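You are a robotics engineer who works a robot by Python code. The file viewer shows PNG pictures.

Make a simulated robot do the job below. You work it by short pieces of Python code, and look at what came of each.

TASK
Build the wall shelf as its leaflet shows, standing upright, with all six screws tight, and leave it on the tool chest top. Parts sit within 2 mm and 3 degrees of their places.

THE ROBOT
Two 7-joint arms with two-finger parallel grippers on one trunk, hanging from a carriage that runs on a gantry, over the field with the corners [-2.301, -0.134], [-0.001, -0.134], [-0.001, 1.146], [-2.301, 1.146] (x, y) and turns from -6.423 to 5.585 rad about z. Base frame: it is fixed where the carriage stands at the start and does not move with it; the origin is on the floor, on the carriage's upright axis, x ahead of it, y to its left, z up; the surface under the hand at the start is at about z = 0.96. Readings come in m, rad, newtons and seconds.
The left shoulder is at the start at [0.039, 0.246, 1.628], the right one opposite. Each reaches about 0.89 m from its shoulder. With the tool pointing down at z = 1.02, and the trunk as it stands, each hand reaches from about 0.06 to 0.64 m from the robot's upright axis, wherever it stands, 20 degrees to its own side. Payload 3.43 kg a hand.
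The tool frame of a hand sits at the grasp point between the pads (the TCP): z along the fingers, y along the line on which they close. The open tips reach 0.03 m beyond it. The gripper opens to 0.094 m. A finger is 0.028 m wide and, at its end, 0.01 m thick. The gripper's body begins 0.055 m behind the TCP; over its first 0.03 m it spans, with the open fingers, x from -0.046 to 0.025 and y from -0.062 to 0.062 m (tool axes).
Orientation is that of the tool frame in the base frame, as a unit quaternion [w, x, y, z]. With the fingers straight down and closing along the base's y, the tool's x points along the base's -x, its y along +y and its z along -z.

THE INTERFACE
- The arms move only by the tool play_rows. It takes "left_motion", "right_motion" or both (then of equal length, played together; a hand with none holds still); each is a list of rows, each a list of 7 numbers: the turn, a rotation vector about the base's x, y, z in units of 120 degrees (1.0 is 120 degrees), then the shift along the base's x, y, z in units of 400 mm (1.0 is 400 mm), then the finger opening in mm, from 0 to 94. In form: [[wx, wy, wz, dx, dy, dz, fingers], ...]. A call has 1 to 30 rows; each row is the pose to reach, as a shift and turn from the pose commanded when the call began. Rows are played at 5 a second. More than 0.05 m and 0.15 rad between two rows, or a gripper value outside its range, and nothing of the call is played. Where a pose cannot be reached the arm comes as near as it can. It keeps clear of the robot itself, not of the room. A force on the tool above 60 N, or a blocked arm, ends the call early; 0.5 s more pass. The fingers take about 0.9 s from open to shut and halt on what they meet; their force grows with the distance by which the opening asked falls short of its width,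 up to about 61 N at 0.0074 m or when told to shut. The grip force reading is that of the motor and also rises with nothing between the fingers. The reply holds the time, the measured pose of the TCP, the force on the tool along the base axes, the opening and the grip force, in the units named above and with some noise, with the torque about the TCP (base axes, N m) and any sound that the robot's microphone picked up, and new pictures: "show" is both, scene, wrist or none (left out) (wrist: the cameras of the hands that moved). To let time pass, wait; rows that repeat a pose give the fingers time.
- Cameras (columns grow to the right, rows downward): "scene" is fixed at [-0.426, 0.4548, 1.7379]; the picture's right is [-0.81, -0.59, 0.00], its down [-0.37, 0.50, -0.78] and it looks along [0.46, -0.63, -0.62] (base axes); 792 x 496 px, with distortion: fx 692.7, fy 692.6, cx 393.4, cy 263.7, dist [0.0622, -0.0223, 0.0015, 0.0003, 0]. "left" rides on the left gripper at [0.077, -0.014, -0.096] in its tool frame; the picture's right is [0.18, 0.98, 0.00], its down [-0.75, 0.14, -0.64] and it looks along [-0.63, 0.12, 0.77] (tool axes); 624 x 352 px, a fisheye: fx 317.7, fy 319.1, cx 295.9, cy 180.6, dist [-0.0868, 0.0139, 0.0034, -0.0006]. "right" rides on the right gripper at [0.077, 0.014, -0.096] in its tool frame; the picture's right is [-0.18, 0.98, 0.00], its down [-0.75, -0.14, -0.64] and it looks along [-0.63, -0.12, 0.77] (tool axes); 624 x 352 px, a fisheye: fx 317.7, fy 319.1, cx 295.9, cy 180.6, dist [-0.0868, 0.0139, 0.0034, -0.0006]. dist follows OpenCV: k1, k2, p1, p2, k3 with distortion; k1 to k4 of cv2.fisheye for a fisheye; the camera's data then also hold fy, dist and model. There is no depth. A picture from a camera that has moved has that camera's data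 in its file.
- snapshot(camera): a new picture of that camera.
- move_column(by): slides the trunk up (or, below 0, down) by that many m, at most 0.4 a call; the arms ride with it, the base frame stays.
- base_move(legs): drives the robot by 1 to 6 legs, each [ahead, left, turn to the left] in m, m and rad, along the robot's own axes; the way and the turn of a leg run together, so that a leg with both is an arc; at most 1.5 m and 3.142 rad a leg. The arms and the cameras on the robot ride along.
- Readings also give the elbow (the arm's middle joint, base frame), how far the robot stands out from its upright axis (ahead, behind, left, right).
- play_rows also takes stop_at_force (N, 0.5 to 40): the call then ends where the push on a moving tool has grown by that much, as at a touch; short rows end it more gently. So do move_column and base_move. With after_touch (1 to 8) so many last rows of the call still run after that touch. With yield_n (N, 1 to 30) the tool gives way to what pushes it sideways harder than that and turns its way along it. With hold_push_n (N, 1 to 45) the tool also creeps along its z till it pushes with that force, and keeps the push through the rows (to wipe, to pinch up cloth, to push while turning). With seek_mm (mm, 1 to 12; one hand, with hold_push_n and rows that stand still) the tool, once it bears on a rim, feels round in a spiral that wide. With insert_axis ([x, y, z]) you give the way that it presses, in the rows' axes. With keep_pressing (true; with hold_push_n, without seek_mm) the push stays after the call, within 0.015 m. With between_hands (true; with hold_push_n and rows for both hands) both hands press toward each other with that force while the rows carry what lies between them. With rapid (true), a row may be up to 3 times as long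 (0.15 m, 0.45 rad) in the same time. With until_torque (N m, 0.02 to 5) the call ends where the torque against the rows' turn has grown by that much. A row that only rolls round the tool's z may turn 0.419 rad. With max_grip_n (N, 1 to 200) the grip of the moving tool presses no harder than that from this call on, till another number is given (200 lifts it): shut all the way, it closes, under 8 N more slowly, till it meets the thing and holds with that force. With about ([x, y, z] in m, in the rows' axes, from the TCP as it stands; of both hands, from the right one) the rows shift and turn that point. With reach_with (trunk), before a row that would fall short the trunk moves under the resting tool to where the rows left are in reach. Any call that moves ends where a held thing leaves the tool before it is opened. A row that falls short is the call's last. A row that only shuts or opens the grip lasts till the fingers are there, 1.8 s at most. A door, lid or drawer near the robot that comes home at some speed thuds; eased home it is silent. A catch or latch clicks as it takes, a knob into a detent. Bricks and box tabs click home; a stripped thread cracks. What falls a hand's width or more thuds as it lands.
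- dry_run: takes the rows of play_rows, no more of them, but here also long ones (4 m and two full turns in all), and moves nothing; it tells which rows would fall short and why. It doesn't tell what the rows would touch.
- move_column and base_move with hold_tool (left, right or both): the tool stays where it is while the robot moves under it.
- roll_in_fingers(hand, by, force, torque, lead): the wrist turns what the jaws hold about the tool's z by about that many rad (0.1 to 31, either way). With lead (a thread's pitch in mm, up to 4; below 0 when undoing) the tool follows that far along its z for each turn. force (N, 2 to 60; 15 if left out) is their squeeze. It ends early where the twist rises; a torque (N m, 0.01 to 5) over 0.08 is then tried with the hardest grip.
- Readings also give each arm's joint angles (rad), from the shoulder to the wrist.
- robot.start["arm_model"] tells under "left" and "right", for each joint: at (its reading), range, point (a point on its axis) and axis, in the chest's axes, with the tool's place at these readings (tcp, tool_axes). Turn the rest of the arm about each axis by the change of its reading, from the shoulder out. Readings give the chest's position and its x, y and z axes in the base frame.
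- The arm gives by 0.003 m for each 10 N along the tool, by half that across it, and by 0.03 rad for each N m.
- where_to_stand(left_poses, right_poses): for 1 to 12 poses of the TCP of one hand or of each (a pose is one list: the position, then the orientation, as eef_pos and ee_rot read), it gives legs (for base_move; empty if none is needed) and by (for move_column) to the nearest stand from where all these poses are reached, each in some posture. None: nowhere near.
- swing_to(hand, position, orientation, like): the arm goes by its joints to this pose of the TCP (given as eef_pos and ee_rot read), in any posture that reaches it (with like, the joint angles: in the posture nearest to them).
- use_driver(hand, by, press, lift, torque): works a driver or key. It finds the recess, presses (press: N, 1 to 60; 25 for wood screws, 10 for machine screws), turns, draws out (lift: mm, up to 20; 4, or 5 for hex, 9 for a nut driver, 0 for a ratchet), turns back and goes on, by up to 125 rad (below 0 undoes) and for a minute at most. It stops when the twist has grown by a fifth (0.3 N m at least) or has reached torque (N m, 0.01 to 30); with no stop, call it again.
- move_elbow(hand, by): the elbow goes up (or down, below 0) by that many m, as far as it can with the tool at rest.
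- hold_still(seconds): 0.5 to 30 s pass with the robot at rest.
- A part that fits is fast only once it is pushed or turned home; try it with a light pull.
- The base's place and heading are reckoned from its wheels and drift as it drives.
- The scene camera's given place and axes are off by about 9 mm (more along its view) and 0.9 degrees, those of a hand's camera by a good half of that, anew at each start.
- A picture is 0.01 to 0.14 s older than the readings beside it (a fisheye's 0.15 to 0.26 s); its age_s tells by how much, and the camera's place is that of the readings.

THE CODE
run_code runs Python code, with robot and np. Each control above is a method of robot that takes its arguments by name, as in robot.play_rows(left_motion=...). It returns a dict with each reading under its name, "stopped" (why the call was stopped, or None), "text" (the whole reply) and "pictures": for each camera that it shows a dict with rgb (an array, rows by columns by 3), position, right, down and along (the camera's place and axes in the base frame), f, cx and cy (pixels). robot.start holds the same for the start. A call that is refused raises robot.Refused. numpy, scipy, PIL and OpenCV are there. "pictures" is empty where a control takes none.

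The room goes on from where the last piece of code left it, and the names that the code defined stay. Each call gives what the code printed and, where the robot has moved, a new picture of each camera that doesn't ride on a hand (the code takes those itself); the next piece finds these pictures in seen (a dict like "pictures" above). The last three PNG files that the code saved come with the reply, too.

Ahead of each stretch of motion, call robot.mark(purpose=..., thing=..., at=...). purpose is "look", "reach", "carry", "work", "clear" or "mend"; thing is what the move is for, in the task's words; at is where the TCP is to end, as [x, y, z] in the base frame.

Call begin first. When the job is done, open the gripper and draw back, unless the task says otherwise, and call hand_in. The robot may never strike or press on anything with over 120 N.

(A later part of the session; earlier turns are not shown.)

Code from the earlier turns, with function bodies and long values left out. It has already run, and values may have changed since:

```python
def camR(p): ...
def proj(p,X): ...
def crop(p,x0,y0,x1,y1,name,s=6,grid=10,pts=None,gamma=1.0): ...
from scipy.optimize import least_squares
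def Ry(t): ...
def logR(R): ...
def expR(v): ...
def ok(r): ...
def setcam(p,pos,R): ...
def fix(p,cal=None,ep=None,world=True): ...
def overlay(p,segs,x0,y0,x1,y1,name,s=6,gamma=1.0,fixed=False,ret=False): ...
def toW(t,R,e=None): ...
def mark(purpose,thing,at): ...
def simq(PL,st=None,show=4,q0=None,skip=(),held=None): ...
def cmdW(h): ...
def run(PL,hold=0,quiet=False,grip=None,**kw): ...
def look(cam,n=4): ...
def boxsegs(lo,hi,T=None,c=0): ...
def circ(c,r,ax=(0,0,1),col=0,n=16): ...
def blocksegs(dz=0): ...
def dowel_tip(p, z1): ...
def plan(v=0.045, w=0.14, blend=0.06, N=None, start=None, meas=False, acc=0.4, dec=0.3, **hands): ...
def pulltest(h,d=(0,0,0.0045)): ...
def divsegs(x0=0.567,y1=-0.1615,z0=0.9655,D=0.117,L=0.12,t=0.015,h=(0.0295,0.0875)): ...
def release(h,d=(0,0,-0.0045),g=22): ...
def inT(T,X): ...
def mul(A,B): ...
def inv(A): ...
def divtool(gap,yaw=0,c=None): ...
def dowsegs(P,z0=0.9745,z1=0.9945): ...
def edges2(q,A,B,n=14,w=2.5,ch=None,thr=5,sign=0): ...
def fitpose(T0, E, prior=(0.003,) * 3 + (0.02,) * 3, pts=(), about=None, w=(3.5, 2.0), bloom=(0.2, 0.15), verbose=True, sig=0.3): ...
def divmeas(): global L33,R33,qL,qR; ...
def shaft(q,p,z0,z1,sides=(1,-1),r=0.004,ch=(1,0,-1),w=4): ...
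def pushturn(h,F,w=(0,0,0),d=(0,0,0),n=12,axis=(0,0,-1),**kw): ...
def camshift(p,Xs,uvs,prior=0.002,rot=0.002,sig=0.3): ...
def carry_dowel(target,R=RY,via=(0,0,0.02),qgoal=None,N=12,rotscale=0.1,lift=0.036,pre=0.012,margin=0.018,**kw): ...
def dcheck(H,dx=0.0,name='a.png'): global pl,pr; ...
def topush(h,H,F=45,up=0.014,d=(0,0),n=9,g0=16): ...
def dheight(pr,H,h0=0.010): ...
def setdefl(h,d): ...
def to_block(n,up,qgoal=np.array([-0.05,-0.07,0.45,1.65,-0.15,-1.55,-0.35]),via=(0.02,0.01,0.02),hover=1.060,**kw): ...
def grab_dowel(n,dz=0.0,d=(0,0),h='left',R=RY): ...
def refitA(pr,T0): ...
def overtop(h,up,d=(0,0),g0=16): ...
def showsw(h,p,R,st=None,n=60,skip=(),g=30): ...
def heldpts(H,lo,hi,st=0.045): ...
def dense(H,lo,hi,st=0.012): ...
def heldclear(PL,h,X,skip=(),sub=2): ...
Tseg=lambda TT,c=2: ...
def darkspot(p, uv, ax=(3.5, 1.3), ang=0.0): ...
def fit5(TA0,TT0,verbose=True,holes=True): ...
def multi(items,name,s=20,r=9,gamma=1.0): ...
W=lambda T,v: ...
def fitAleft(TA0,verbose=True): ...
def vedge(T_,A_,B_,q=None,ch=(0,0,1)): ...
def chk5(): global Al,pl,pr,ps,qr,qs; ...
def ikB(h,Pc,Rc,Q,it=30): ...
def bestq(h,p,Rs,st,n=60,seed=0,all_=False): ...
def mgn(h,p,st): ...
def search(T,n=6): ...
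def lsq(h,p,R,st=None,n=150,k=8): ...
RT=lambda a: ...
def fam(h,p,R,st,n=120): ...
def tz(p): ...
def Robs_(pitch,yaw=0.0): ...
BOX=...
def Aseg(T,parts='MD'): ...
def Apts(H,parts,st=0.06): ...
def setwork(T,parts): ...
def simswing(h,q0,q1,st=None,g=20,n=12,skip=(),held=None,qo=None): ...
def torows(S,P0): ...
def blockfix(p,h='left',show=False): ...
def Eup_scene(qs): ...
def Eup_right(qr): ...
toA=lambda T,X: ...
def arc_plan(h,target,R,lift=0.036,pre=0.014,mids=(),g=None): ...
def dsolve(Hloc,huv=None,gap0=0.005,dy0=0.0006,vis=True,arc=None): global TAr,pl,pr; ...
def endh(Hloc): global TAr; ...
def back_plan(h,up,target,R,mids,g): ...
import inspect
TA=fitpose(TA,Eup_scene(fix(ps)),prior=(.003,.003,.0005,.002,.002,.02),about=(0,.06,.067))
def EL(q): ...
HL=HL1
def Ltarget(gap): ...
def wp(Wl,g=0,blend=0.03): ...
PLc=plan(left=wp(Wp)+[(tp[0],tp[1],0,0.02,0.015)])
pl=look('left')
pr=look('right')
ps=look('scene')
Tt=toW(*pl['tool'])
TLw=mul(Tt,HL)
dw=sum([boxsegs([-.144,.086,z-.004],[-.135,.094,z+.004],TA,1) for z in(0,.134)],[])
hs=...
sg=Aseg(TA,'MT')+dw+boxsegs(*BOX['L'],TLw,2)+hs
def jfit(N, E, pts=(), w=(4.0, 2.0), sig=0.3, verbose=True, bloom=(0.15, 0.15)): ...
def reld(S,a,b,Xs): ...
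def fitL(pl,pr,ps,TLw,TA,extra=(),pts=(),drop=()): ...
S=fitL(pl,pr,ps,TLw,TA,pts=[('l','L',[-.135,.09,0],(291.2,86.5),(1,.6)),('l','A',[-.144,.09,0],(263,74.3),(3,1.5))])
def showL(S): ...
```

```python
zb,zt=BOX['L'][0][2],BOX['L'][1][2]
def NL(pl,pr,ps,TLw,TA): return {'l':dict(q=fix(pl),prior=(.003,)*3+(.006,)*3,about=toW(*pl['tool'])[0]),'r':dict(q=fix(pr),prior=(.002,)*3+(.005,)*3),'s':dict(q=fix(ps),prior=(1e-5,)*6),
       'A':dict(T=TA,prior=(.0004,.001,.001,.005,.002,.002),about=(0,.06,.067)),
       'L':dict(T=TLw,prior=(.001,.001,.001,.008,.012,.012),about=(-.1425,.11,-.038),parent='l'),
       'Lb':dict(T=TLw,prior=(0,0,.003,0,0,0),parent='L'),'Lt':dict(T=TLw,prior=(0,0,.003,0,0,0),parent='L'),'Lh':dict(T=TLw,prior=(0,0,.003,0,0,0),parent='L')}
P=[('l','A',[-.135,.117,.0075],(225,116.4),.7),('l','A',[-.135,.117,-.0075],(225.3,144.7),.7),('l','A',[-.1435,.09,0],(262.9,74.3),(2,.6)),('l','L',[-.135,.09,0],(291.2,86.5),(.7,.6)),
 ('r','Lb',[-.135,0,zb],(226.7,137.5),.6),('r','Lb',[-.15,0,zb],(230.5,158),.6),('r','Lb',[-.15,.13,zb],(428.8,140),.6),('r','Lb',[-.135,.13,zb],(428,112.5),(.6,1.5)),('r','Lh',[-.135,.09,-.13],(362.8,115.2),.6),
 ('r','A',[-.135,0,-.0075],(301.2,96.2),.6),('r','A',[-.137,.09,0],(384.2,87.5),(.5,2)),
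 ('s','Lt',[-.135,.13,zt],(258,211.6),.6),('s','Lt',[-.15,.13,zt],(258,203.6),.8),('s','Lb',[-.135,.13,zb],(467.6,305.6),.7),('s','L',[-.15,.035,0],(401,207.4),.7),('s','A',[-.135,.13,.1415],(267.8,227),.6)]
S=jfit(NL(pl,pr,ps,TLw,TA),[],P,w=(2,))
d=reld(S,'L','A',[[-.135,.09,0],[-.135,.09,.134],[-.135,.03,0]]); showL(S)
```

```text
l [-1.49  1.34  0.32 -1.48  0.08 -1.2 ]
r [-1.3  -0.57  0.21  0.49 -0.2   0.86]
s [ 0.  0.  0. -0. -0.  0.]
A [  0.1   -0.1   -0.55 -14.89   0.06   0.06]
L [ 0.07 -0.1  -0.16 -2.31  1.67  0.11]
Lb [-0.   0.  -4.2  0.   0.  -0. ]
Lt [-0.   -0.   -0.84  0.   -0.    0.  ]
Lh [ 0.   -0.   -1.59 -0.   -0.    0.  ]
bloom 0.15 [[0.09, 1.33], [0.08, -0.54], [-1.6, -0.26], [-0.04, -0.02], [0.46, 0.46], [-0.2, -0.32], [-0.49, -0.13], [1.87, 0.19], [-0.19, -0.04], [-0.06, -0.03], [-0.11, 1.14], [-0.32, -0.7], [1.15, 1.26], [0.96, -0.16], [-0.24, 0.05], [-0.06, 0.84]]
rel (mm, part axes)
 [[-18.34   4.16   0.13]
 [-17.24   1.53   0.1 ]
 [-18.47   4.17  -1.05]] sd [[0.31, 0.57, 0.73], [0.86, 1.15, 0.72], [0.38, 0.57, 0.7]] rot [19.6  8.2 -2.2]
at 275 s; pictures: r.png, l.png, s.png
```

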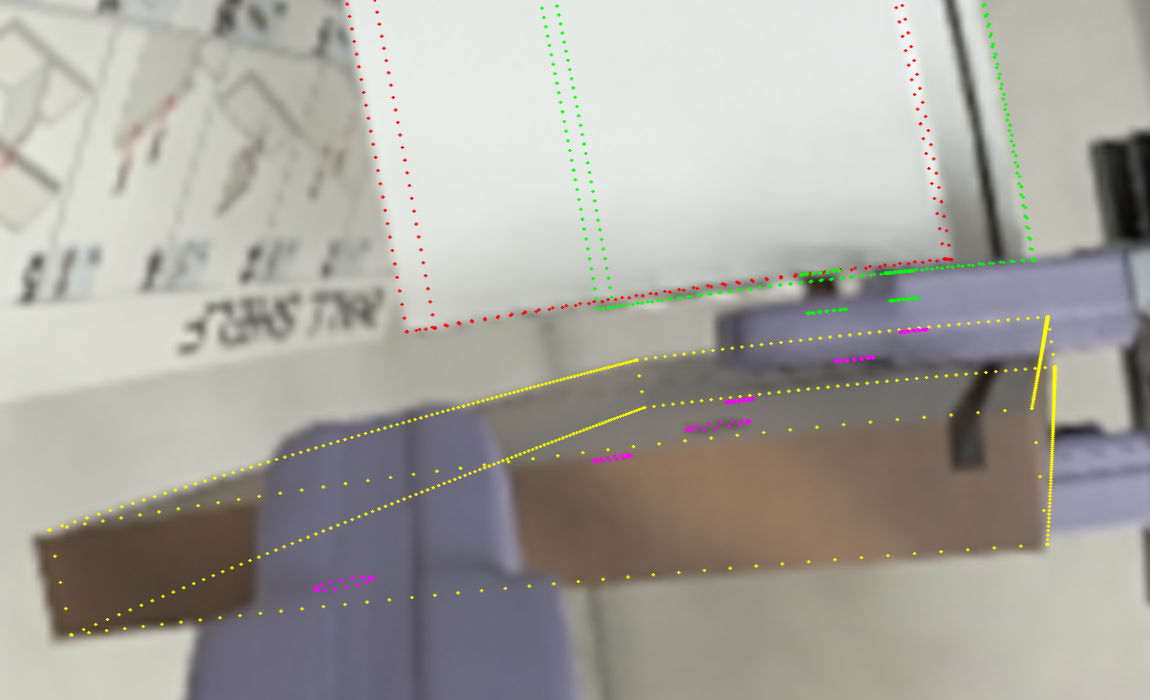

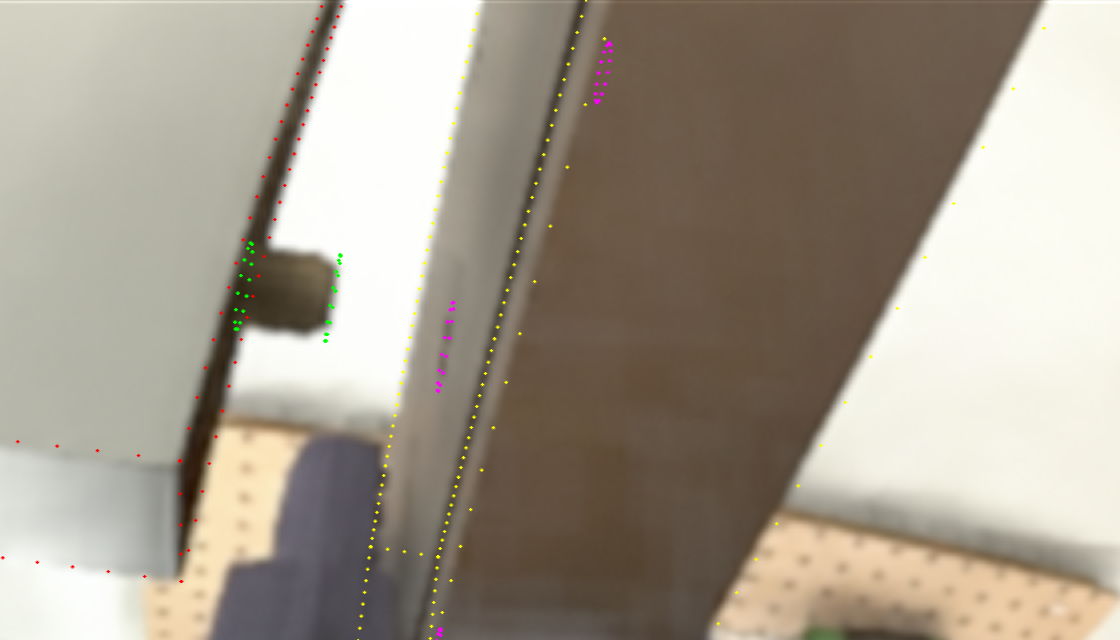

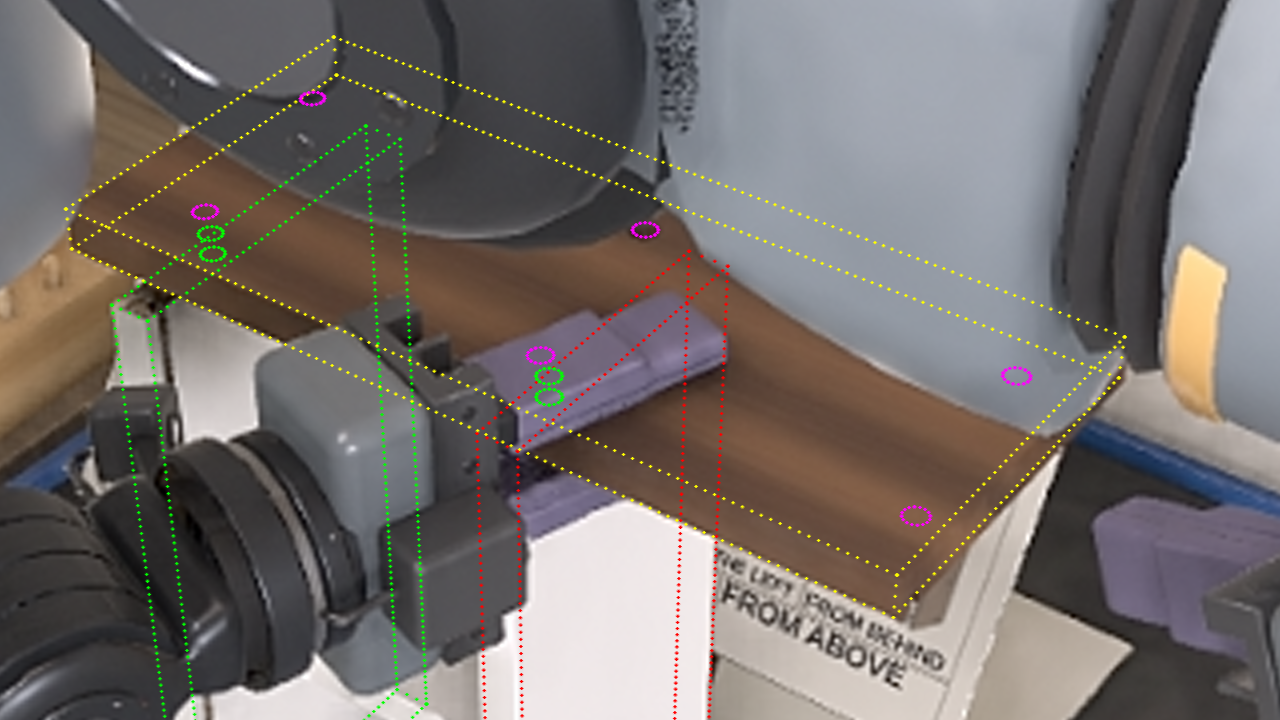

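```python
src=inspect.getsource(jfit).replace("for e in E:\n","for e in (E if ww>0 else []):\n")
exec(src); JSRC=src
E=[('l','L',[-.135,.130,-.01],[-.135,.130,.035],{'sign':-1,'thr':3,'sig':.8}),('l','L',[-.150,.130,-.04],[-.150,.130,.035],{'sig':.8}),('l','L',[-.135,0,-.07],[-.135,0,.03],{'sig':.8}),
 ('l','A',[-.135,.045,.0075],[-.135,.08,.0075],{'sig':.5}),('l','A',[-.135,.1,.0075],[-.135,.115,.0075],{'sig':.5,'n':6}),('l','A',[-.133,.117,-.0075],[-.11,.117,-.0075],{'sig':.5}),('l','A',[-.133,.117,.0075],[-.10,.117,.0075],{'sig':.5}),
 ('l','A',[-.1385,.09,0],[-.1415,.09,0],{'rad':.004,'n':6}),('l','A',[-.1385,.09,0],[-.1415,.09,0],{'rad':-.004,'n':6}),
 ('r','A',[-.13,0,-.0075],[-.06,0,-.0075]),('r','A',[-.135,.005,-.0075],[-.135,.07,-.0075]),('r','A',[-.12,.13,.1265],[-.04,.13,.1265]),
 ('r','Lb',[-.150,.075,zb],[-.150,.127,zb]),('r','Lb',[-.150,.003,zb],[-.150,.02,zb],{'n':6}),('r','Lb',[-.137,0,zb],[-.148,0,zb],{'n':6}),('r','Lb',[-.146,.13,zb],[-.149,.13,zb],{'n':4}),('r','L',[-.135,0,-.14],[-.135,0,-.09]),('r','L',[-.135,0,.02],[-.135,0,.14]),
 ('s','L',[-.135,.130,-.145],[-.135,.130,-.075]),('s','L',[-.135,.130,.07],[-.135,.130,.12]),('s','L',[-.135,.130,.135],[-.135,.130,.152],{'n':6}),('s','Lt',[-.15,.085,zt],[-.15,.128,zt]),('s','Lb',[-.135,.05,zb],[-.135,.115,zb]),
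 ('s','A',[.135,.01,-.0075],[.135,.11,-.0075]),('s','A',[-.06,0,-.0075],[.12,0,-.0075]),('s','A',[0,.13,.1415],[.10,.13,.1415]),('s','A',[0,.117,.0075],[.125,.117,.0075]),('s','A',[.135,.03,.1265],[.135,.115,.1265])]
P2=[(c,b,X,uv,np.array(s)*1.5) for c,b,X,uv,s in P]; P2[3]=P[3]
N=NL(pl,pr,ps,TLw,TA); N['A']['prior']=(.0004,.001,.001,.003,.002,.002)
S=jfit(N,E,P2,w=(0,3,2))
d=reld(S,'L','A',[[-.135,.09,0],[-.135,.09,.134],[-.135,.03,0]]); showL(S)
```

```text
l [  0.28   2.35  -0.41  -6.35  -9.68 -17.24]
r [ 0.03 -0.22  0.1  -2.97  0.58  1.11]
s [-0.  0.  0.  0. -0. -0.]
A [ 0.33 -0.89  0.69 -2.57  0.28 -1.99]
L [ -0.46  -0.85  -0.57 -16.5   12.73   1.04]
Lb [ 0.   -0.   -4.04 -0.   -0.    0.  ]
Lt [-0.   -0.   -1.14  0.   -0.    0.  ]
Lh [ 0.   -0.   -1.13 -0.   -0.    0.  ]
bloom 0.11 [(6, 0.21, 0.12), (13, 0.08, 0.49), (8, -0.13, 0.24), (12, -0.33, 0.15), (6, 0.14, 0.15), (14, 0.08, 0.64), (12, -0.9, 0.37), (6, -0.83, 0.1), (6, 0.26, 0.19), (14, 0.08, 0.19), (14, -0.2, 0.69), (12, -0.08, 0.3), (14, 0.08, 0.12), (6, -0.23, 0.09), (6, 0.08, 0.04), (4, -0.02, 0.09), (14, 0.18, 0.11), (14, 0.01, 0.09), (14, -0.07, 0.06), (14, -0.05, 0.41), (6, -0.04, 0.13), (13, 0.07, 0.18), (13, 0.17, 0.55), (14, -0.01, 0.06), (11, 0.34, 0.08), (9, -0.41, 0.35), (14, -0.02, 0.36), (14, 0.05, 0.05), [0.11, 0.57], [-0.4, -1.1], [-1.59, -0.4], [-0.23, -0.11], [0.37, 0.26], [-0.3, -0.51], [-0.55, -0.17], [1.82, 0.09], [-0.35, -0.1], [0.28, 0.11], [-0.07, 1.2], [0.24, -0.71], [1.76, 1.22], [2.53, 0.12], [0.74, 0.33], [0.39, 1.7]]
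rel (mm, part axes)
 [[-18.41   3.95  -0.15]
 [-17.15   2.71  -0.16]
 [-18.66   3.95  -0.7 ]] sd [[0.16, 0.37, 0.41], [0.42, 0.53, 0.41], [0.2, 0.37, 0.46]] rot [ 9.2  9.4 -4.1]
at 275 s; pictures: r.png, l.png, s.png
```

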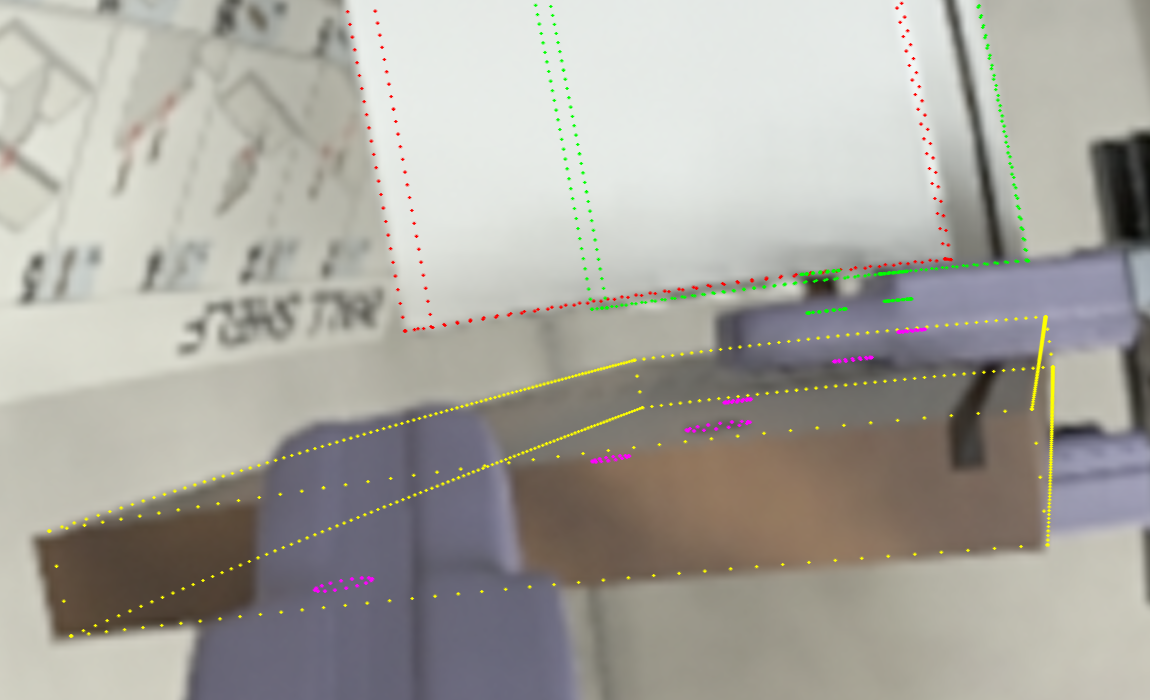

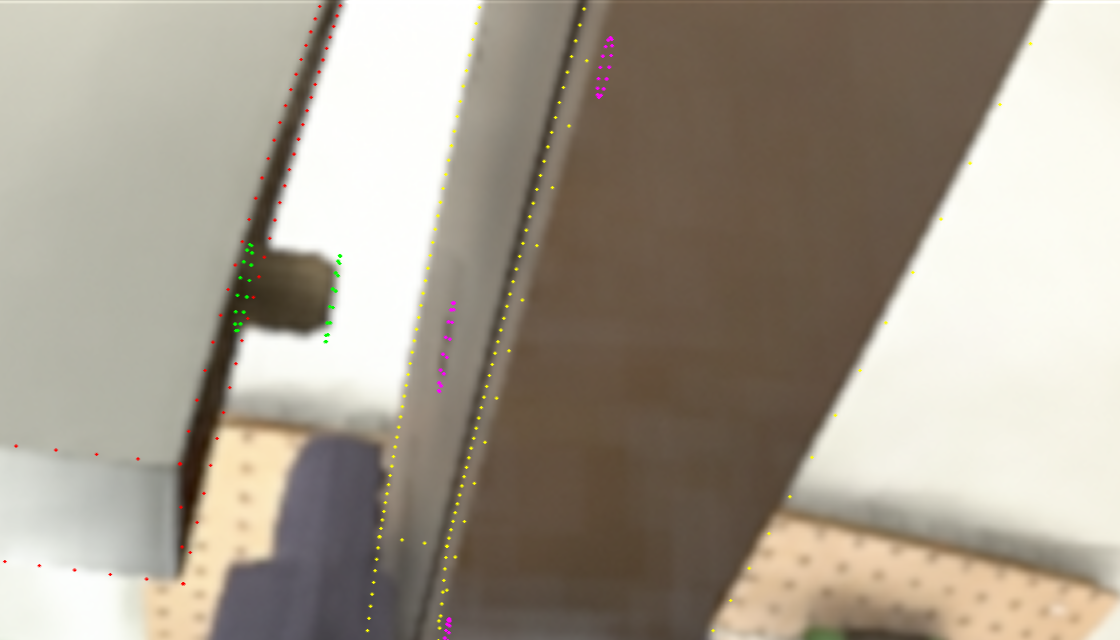

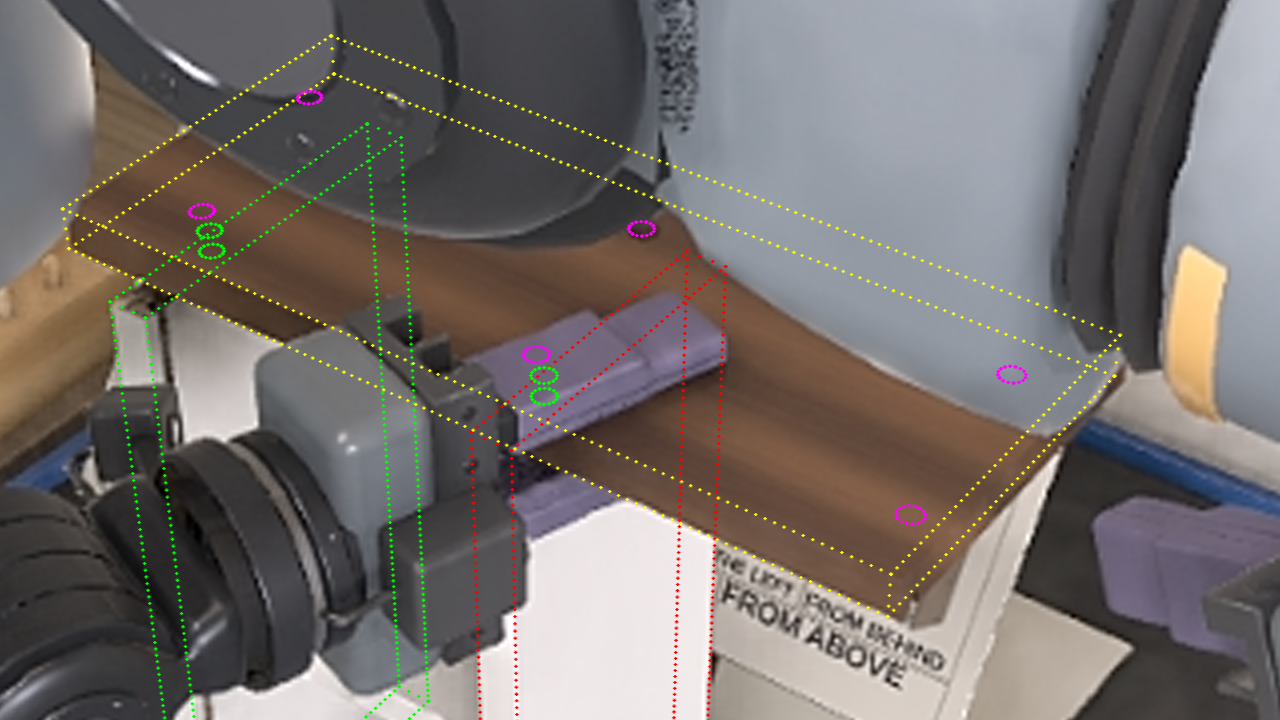

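```python
def corr(h,Tnow,Twant,v=0.01,hold=2,**kw):
    D=mul(Twant,inv(Tnow)); p,R=mul(D,cmdW(h)); print('move',((p-cmdW(h)[0])*1000).round(2),(logR(D[1])*1000).round(1))
    return run(plan(v=v,**{h:[(p,R,None)]}),hold=hold,**kw)
S0=S; pl0,pr0,ps0=pl,pr,ps
Tw=mul(S['A'],(np.array([-0.0115,0,0]),np.eye(3)))
ok(corr('left',S['L'],Tw))
pl=look('left'); pr=look('right'); ps=look('scene')
crop(pl,200,0,350,160,'l.png',s=7,gamma=0.6)
crop(pr,220,60,450,170,'r.png',s=6,gamma=0.6)
crop(ps,245,170,525,320,'s.png',s=5,gamma=0.8)
```

```text
move [ 0.11 -4.34 -7.22] [ 4.3 -9.3  9.3]
t 276.0 stopped: None
  > left_mean force: [-0.05, 0.34, -3.68]
  > right_mean force: [0.02, -0.02, -0.05]
  > left joints allow a turn about the tool's z of: [1.571, -4.887]
  > stops so far: 1
  left p [-0.0585, -0.0743, 1.2475] F [-0.2, 0.3, -3.9] T [0.15, 0.2, -0.01] open 0.0194 gf 61.4 q [0.15, 0.281, -1.578, 1.759, 1.189, -0.108, -1.438] el [0.3066, 0.1985, 1.3]
  pose left [-0.0584 -0.0726  1.2475] err [ 0.5  2.2  2.9 -0.8  0.5 -5.6]
at 276 s; pictures: scene, l.png, r.png, s.png
```

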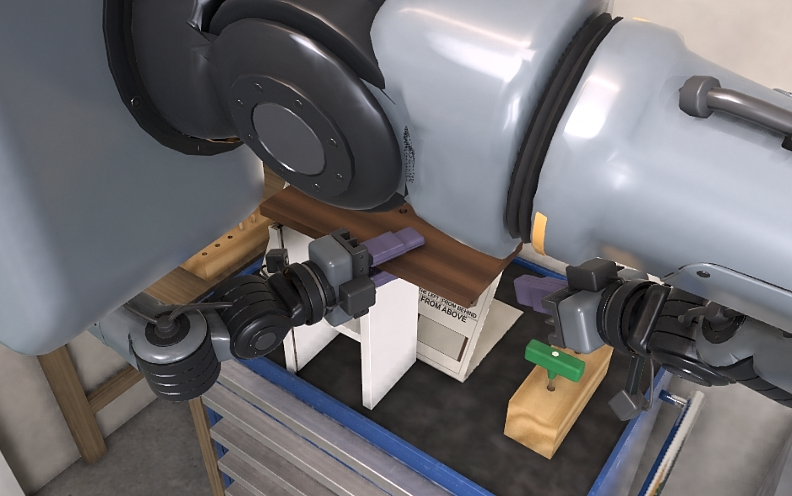

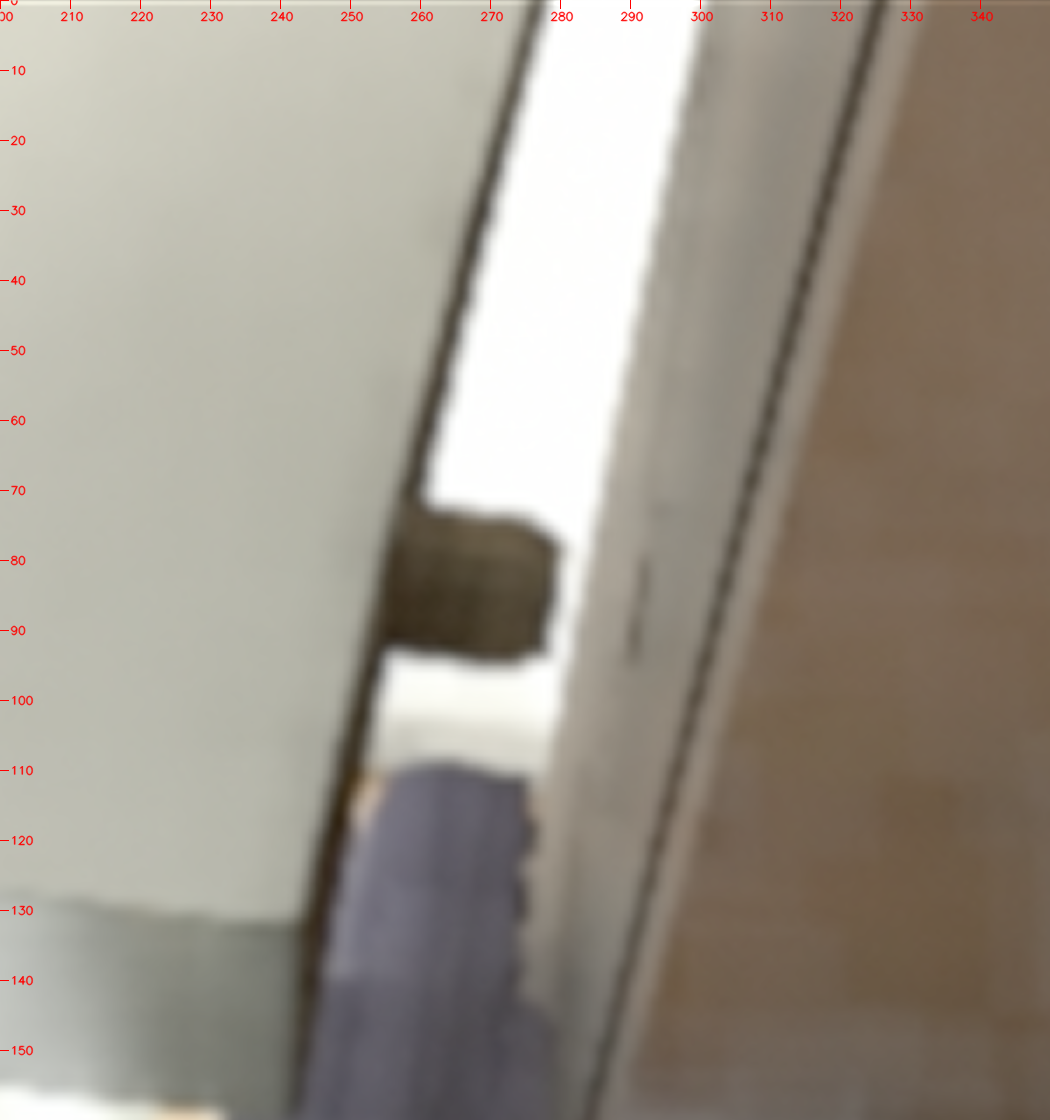

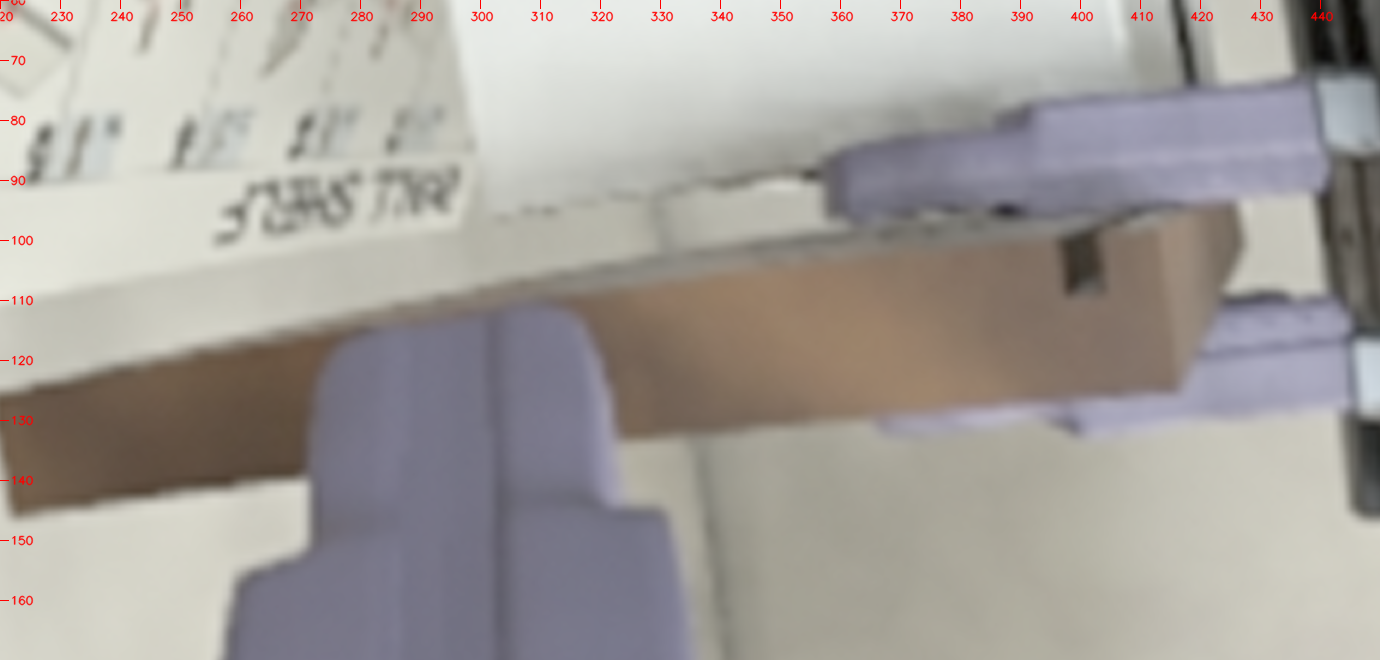

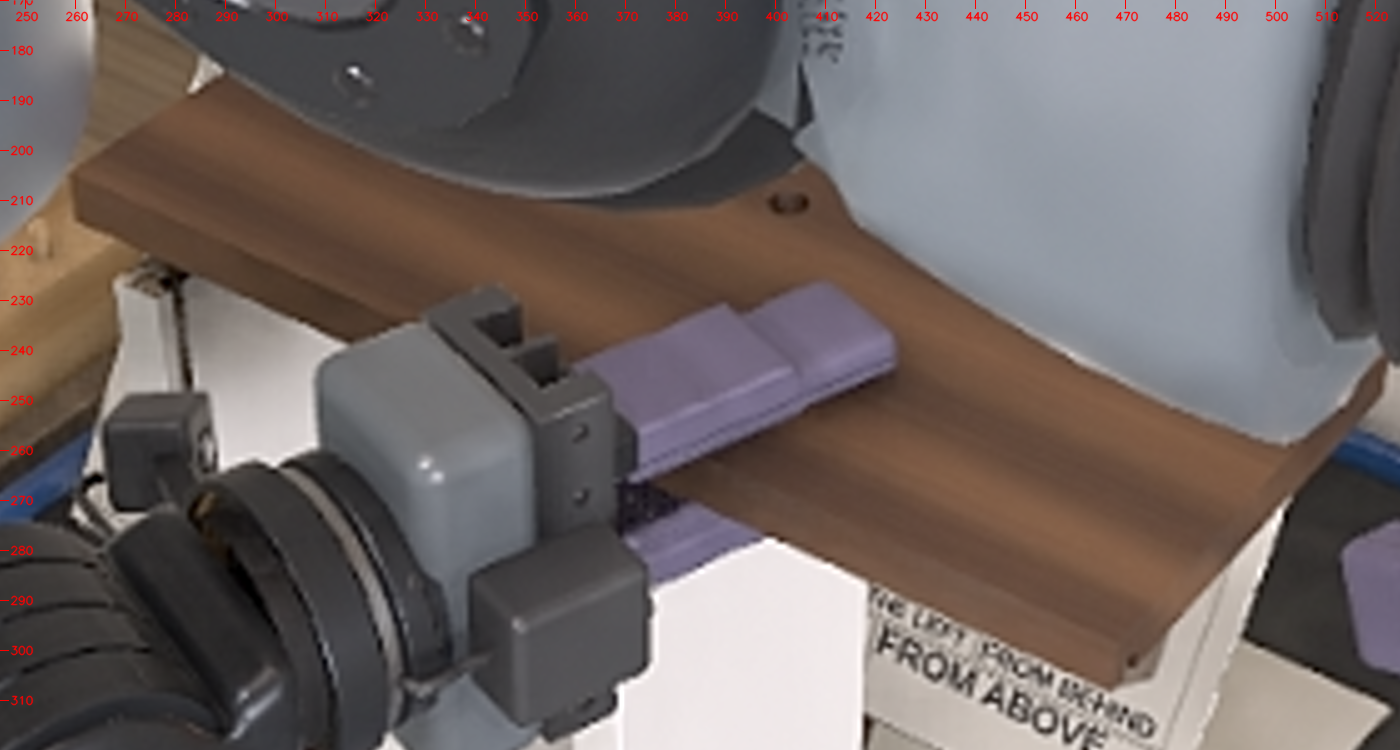

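```python
HLf=mul(inv(toW(*pl0['tool'])),S0['L'])
TL1=mul(toW(*pl['tool']),HL)
P=[('l','A',[-.135,.117,.0075],(243,132),1.2),('l','A',[-.1435,.09,0],(279,85.5),(3,.9)),('l','L',[-.135,.09,0],(291.2,86.5),(.7,.6)),
 ('r','Lb',[-.15,0,zb],(222,146),.9),('r','Lb',[-.15,.13,zb],(416.3,125.2),.9),('r','Lb',[-.135,.13,zb],(413,97.5),(.9,2)),
 ('r','A',[-.135,0,-.0075],(301.2,96.2),.9),
 ('s','Lt',[-.135,.13,zt],(260,214),1),('s','Lt',[-.15,.13,zt],(259.6,205),1.2),('s','Lb',[-.135,.13,zb],(469,308),1.2),('s','L',[-.15,.035,0],(402.6,210.5),(.5,1.0)),('s','A',[-.135,.13,.1415],(267.8,227),1)]
E2=[e for i,e in enumerate(E) if i not in(5,16,17)]+[('r','L',[-.150,.13,-.145],[-.150,.13,-.08],{'n':8}),('r','Lb',[-.137,.13,zb],[-.148,.13,zb],{'n':6,'thr':2})]
N=NL(pl,pr,ps,TL1,TA); N['A']['prior']=(.0004,.001,.001,.003,.002,.002)
S=jfit(N,E2,P,w=(0,3,2))
d=reld(S,'L','A',[[-.135,.09,0],[-.135,.09,.134],[-.135,.03,0]]); showL(S)
```

```text
l [ -1.27   0.79   0.41   5.49  -4.89 -18.99]
r [ 0.23 -0.28 -0.18  1.98 -2.23  1.47]
s [-0.  0.  0. -0. -0. -0.]
A [ 0.18 -0.17  0.24 -1.45  0.56 -2.61]
L [ -0.19  -0.19   0.04 -19.85   8.89  -3.27]
Lb [-0.   -0.   -2.97 -0.    0.   -0.  ]
Lt [ 0.    0.   -0.86 -0.    0.   -0.  ]
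Lh [0. 0. 0. 0. 0. 0.]
bloom -0.13 [(6, 0.34, 0.16), (12, -0.18, 0.92), (8, -0.29, 0.12), (10, -1.13, 0.12), (6, 0.6, 0.1), (12, -0.71, 0.3), (5, -1.38, 0.12), (6, 0.22, 0.42), (12, -0.08, 0.12), (11, -0.48, 0.95), (13, 0.15, 0.6), (14, -0.05, 0.16), (6, 0.1, 0.11), (6, -0.02, 0.09), (4, -0.18, 0.38), (14, 0.05, 0.2), (14, -0.05, 0.11), (6, 0.01, 0.12), (14, 0.05, 0.12), (13, 0.14, 0.63), (14, 0.0, 0.06), (11, 0.13, 0.22), (5, -0.26, 0.11), (14, 0.11, 0.19), (14, 0.02, 0.05), (8, 0.1, 0.36), (6, 0.22, 0.41), [-0.15, -0.18], [-3.11, -1.15], [-0.31, -0.12], [0.11, -0.09], [-0.29, -0.27], [0.01, -0.08], [-0.11, -0.1], [-0.26, -0.1], [0.61, 0.78], [1.38, -0.18], [-0.01, 0.22], [0.6, 1.4]]
rel (mm, part axes)
 [[-11.67  -1.42  -0.66]
 [-12.42  -1.01  -0.66]
 [-11.2   -1.41  -0.47]] sd [[0.12, 0.39, 0.38], [0.33, 0.59, 0.38], [0.25, 0.39, 0.4]] rot [-3.  -5.6  7.8]
at 276 s; pictures: r.png, l.png, s.png
```

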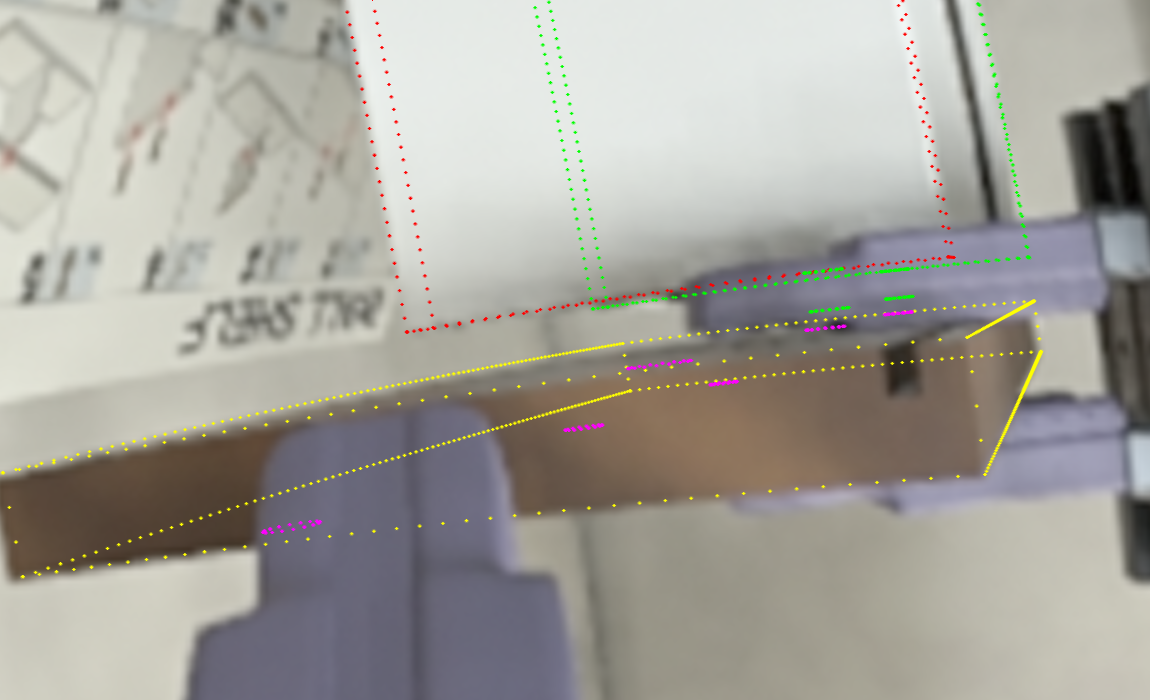

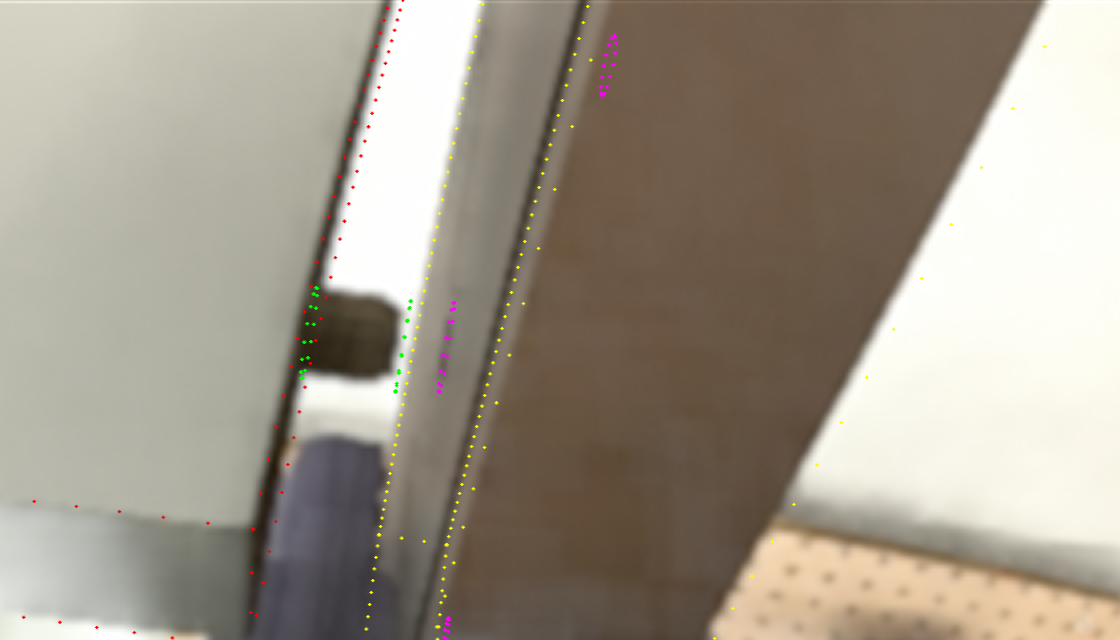

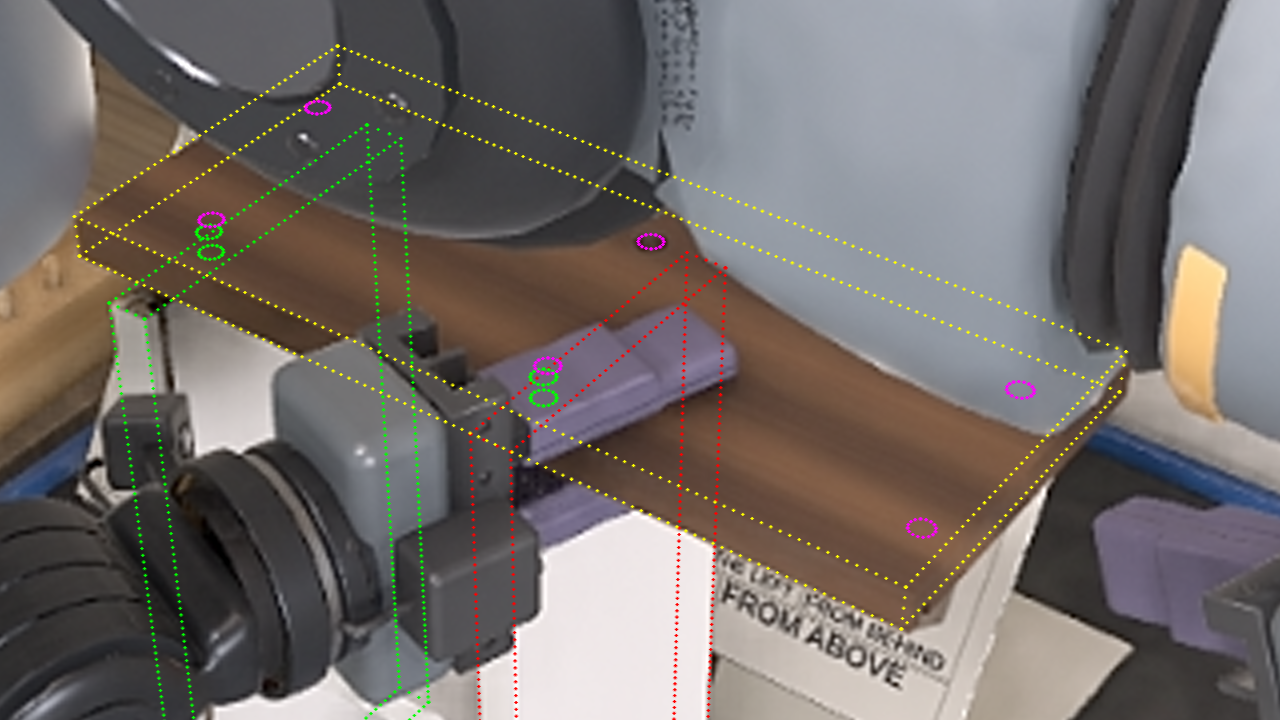

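```python
src=JSRC.replace("sg_=o.pop('sig',sig)","sg_=o.pop('sig',sig); bl=o.pop('bl',0)").replace("np.array([k[1] for k in m])","np.array([k[1]+bl*k[3]*k[2] for k in m])")
exec(src); JSRC=src
Pa=[('l','A',[-.135,.117,.0075],(225,116.4),1.2),('l','A',[-.1435,.09,0],(262.9,74.3),(3,.9)),('l','L',[-.135,.09,0],(291.2,86.5),(.7,.6)),
 ('r','Lb',[-.135,0,zb],(226.7,137.5),.9),('r','Lb',[-.15,0,zb],(230.5,158),.9),('r','Lb',[-.15,.13,zb],(428.8,140),.9),('r','A',[-.135,0,-.0075],(301.2,96.2),.9),('r','A',[-.137,.09,0],(384.2,87.5),(.5,3)),
 ('s','Lt',[-.135,.13,zt],(258,211.6),1),('s','L',[-.15,.035,0],(401,207.4),(.6,1.2)),('r','Lh',[-.135,.09,-.13],(362.8,115.2),.6)]
def blm(E): return [(e[0],e[1],e[2],e[3],dict(e[4],bl=0.8)) if e[0]=='l' and len(e)>4 and('rad' in e[4] or e[2][1]==0 or e[2][0]==-.150) else e for e in E]
def ren(L,sfx): return [((e[0]+sfx),(e[1]+sfx if e[1]!='A' else 'A'))+tuple(e[2:]) for e in L]
N={'A':dict(T=TA,prior=(.0004,.001,.001,.003,.002,.002),about=(0,.06,.067))}
for sfx,(a,b,c,T) in {'0':(pl0,pr0,ps0,TLw),'1':(pl,pr,ps,TL1)}.items():
    n=NL(a,b,c,T,TA)
    for k,v in n.items():
        if k!='A': N[k+sfx]=dict(v,**({'parent':v['parent']+sfx} if 'parent' in v else {}))
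N['r1']=dict(q=setcam(pr,N['r0']['q']['position'],camR(N['r0']['q'])),prior=(1e-4,)*3+(2e-4,)*3,parent='r0')
N['l1']=dict(N['l1'],prior=(.0007,)*3+(.002,)*3,parent='l0')
for sfx in '01': N['Lb'+sfx]['T']=(W(N['Lb'+sfx]['T'],[0,0,-.0035]),N['Lb'+sfx]['T'][1]); N['Lb'+sfx]['prior']=(0,0,.0005,0,0,0)
S2=jfit(N,ren(blm(E),'0')+ren(blm(E2),'1'),ren(Pa,'0')+ren(P,'1'),w=(0,3,2))
for k in('L0','L1'): d=reld(S2,k,'A',[[-.135,.09,0],[-.135,.09,.134],[-.135,.03,0]])
```

```text
A [ 0.52 -0.78  0.58 -2.13  0.44 -0.75]
l0 [ -0.23   1.91  -0.39  -5.57  -3.32 -23.22]
r0 [ 0.13 -0.54  0.09 -3.1   1.86  1.67]
s0 [-0.  0. -0.  0.  0.  0.]
L0 [ -0.12  -0.83  -0.41 -21.62   6.87  -0.38]
Lb0 [ 0.    0.    0.31 -0.   -0.    0.  ]
Lt0 [-0.   -0.   -0.55  0.   -0.    0.  ]
Lh0 [ 0.   -0.   -0.66 -0.   -0.    0.  ]
l1 [-0.29 -1.08  0.84 -0.73 -0.61 -0.85]
r1 [-0.   -0.02  0.02 -0.02 -0.02 -0.02]
s1 [-0. -0.  0. -0. -0. -0.]
L1 [  0.02  -0.42  -0.13 -24.68   7.59   2.22]
Lb1 [ 0.    0.   -0.09  0.   -0.   -0.  ]
Lt1 [ 0.    0.   -1.01 -0.    0.   -0.  ]
Lh1 [0. 0. 0. 0. 0. 0.]
bloom -0.05 [(6, -0.04, 0.2), (11, -0.17, 0.43), (8, -0.48, 0.11), (11, -0.53, 0.18), (6, 0.12, 0.16), (12, 0.61, 0.62), (14, -0.68, 0.48), (6, -0.06, 0.13), (6, -0.04, 0.18), (13, -0.2, 0.22), (14, -0.2, 0.58), (12, 0.04, 0.37), (14, 0.09, 0.13), (6, -0.34, 0.09), (6, 0.01, 0.04), (4, -0.04, 0.09), (14, 0.28, 0.11), (14, 0.06, 0.09), (14, 0.05, 0.05), (14, 0.0, 0.36), (6, 0.02, 0.1), (13, 0.03, 0.14), (13, 0.02, 0.22), (14, -0.03, 0.07), (11, 0.2, 0.09), (9, -0.3, 0.44), (14, 0.08, 0.28), (14, 0.03, 0.06), (6, 0.27, 0.27), (12, -0.58, 0.56), (8, 0.12, 0.15), None, (4, 0.09, 0.14), (12, -0.38, 0.2), (5, -0.03, 0.15), (6, -0.2, 0.36), (12, -0.0, 0.21), (11, -0.36, 0.96), (13, 0.13, 0.44), (14, -0.02, 0.15), (6, -0.0, 0.11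), (6, 0.03, 0.08), (4, -0.21, 0.41), (14, 0.0, 0.21), (14, -0.08, 0.09), (6, -0.05, 0.12), (14, 0.04, 0.13), (13, 0.15, 0.59), (14, -0.03, 0.07), (11, 0.19, 0.24), (5, -0.3, 0.11), (14, 0.08, 0.27), (14, 0.03, 0.06), (8, 0.08, 0.31), (6, 0.19, 0.43), [0.07, -0.0], [-1.81, -0.24], [-0.1, 0.13], [0.28, 0.29], [-0.38, -0.46], [-0.36, 0.03], [0.27, -0.01], [-0.18, 0.95], [0.04, -0.7], [0.29, 0.2], [-0.13, -0.11], [-0.11, 0.23], [-1.85, -0.31], [0.5, -0.12], [0.12, -0.31], [-0.34, -0.21], [-0.01, -0.0], [0.25, 0.02], [-0.24, -0.11], [0.68, 0.72], [1.21, -0.33], [0.24, 0.59], [0.3, 1.64]]
rel (mm, part axes)
 [[-18.23   3.55  -0.42]
 [-16.93   2.26  -0.43]
 [-18.59   3.55  -0.99]] sd [[0.12, 0.21, 0.28], [0.32, 0.49, 0.28], [0.18, 0.21, 0.37]] rot [ 9.6  9.8 -5.9]
rel (mm, part axes)
 [[-11.87  -0.76  -0.44]
 [-12.61  -0.47  -0.44]
 [-11.9   -0.76  -0.31]] sd [[0.13, 0.24, 0.31], [0.38, 0.54, 0.31], [0.22, 0.24, 0.39]] rot [-2.2 -5.5 -0.4]
at 276 s; pictures: none, as the robot has not moved
```

```python
A_=S2['A']; Ln=S2['L1']; c0=cmdW('left')
def Lpose(gap,pitch):
    R=Ry(pitch); c=np.array([-.135,.09,0]); T=mul(A_,(c-R@c+[-gap,0,0],R)); return mul(mul(T,inv(Ln)),c0)
seq=[(.0105,-.002),(.0095,0),(.0085,.001),(.007,.003),(.0055,.006),(.004,.009),(.0025,.012),(.001,.015),(-.0005,.018)]
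Sx=[Lpose(*s_)+(0.0,) for s_ in seq]
print([((s_[0]-c0[0])*1000).round(1).tolist() for s_ in Sx])
mark('work','left side',Sx[-1][0])
r=run({'left':((c0[0],c0[1],0.0),Sx)},stop_at_force=9)
pl=look('left'); pr=look('right'); ps=look('scene')
crop(pl,200,0,350,160,'l.png',s=7,gamma=0.6)
crop(pr,220,60,450,170,'r.png',s=6,gamma=0.6)
crop(ps,245,170,525,320,'s.png',s=5,gamma=0.8)
```

```text
[[0.5, 0.9, -1.2], [0.5, 0.9, -2.2], [0.5, 0.8, -3.1], [0.5, 0.8, -4.5], [0.5, 0.8, -5.9], [0.5, 0.8, -7.3], [0.5, 0.8, -8.7], [0.6, 0.8, -10.1], [0.6, 0.8, -11.5]]
t 278.3 stopped: stopped in row 9 (left hand): the force on the tool changed by as much as was asked; the commanded pose now lies on the row's line, as far along as the tool got
  > left joints allow a turn about the tool's z of: [1.571, -4.887]
  > stops so far: 1
  > stopped in row 9 (left hand): the force on the tool changed by as much as was asked; the commanded pose now lies on the row's line, as far along as the tool got
  left p [-0.0575, -0.0746, 1.2401] F [-0.9, 0.3, -4.5] T [0.14, -0.09, 0.02] open 0.0194 gf 60.9 q [0.141, 0.276, -1.573, 1.731, 1.187, -0.093, -1.417] el [0.3051, 0.1995, 1.2964]
  pose left [-0.0577 -0.0727  1.24  ] err [0. 0. 0. 0. 0. 0.]
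at 278 s; pictures: scene, l.png, r.png, s.png
```

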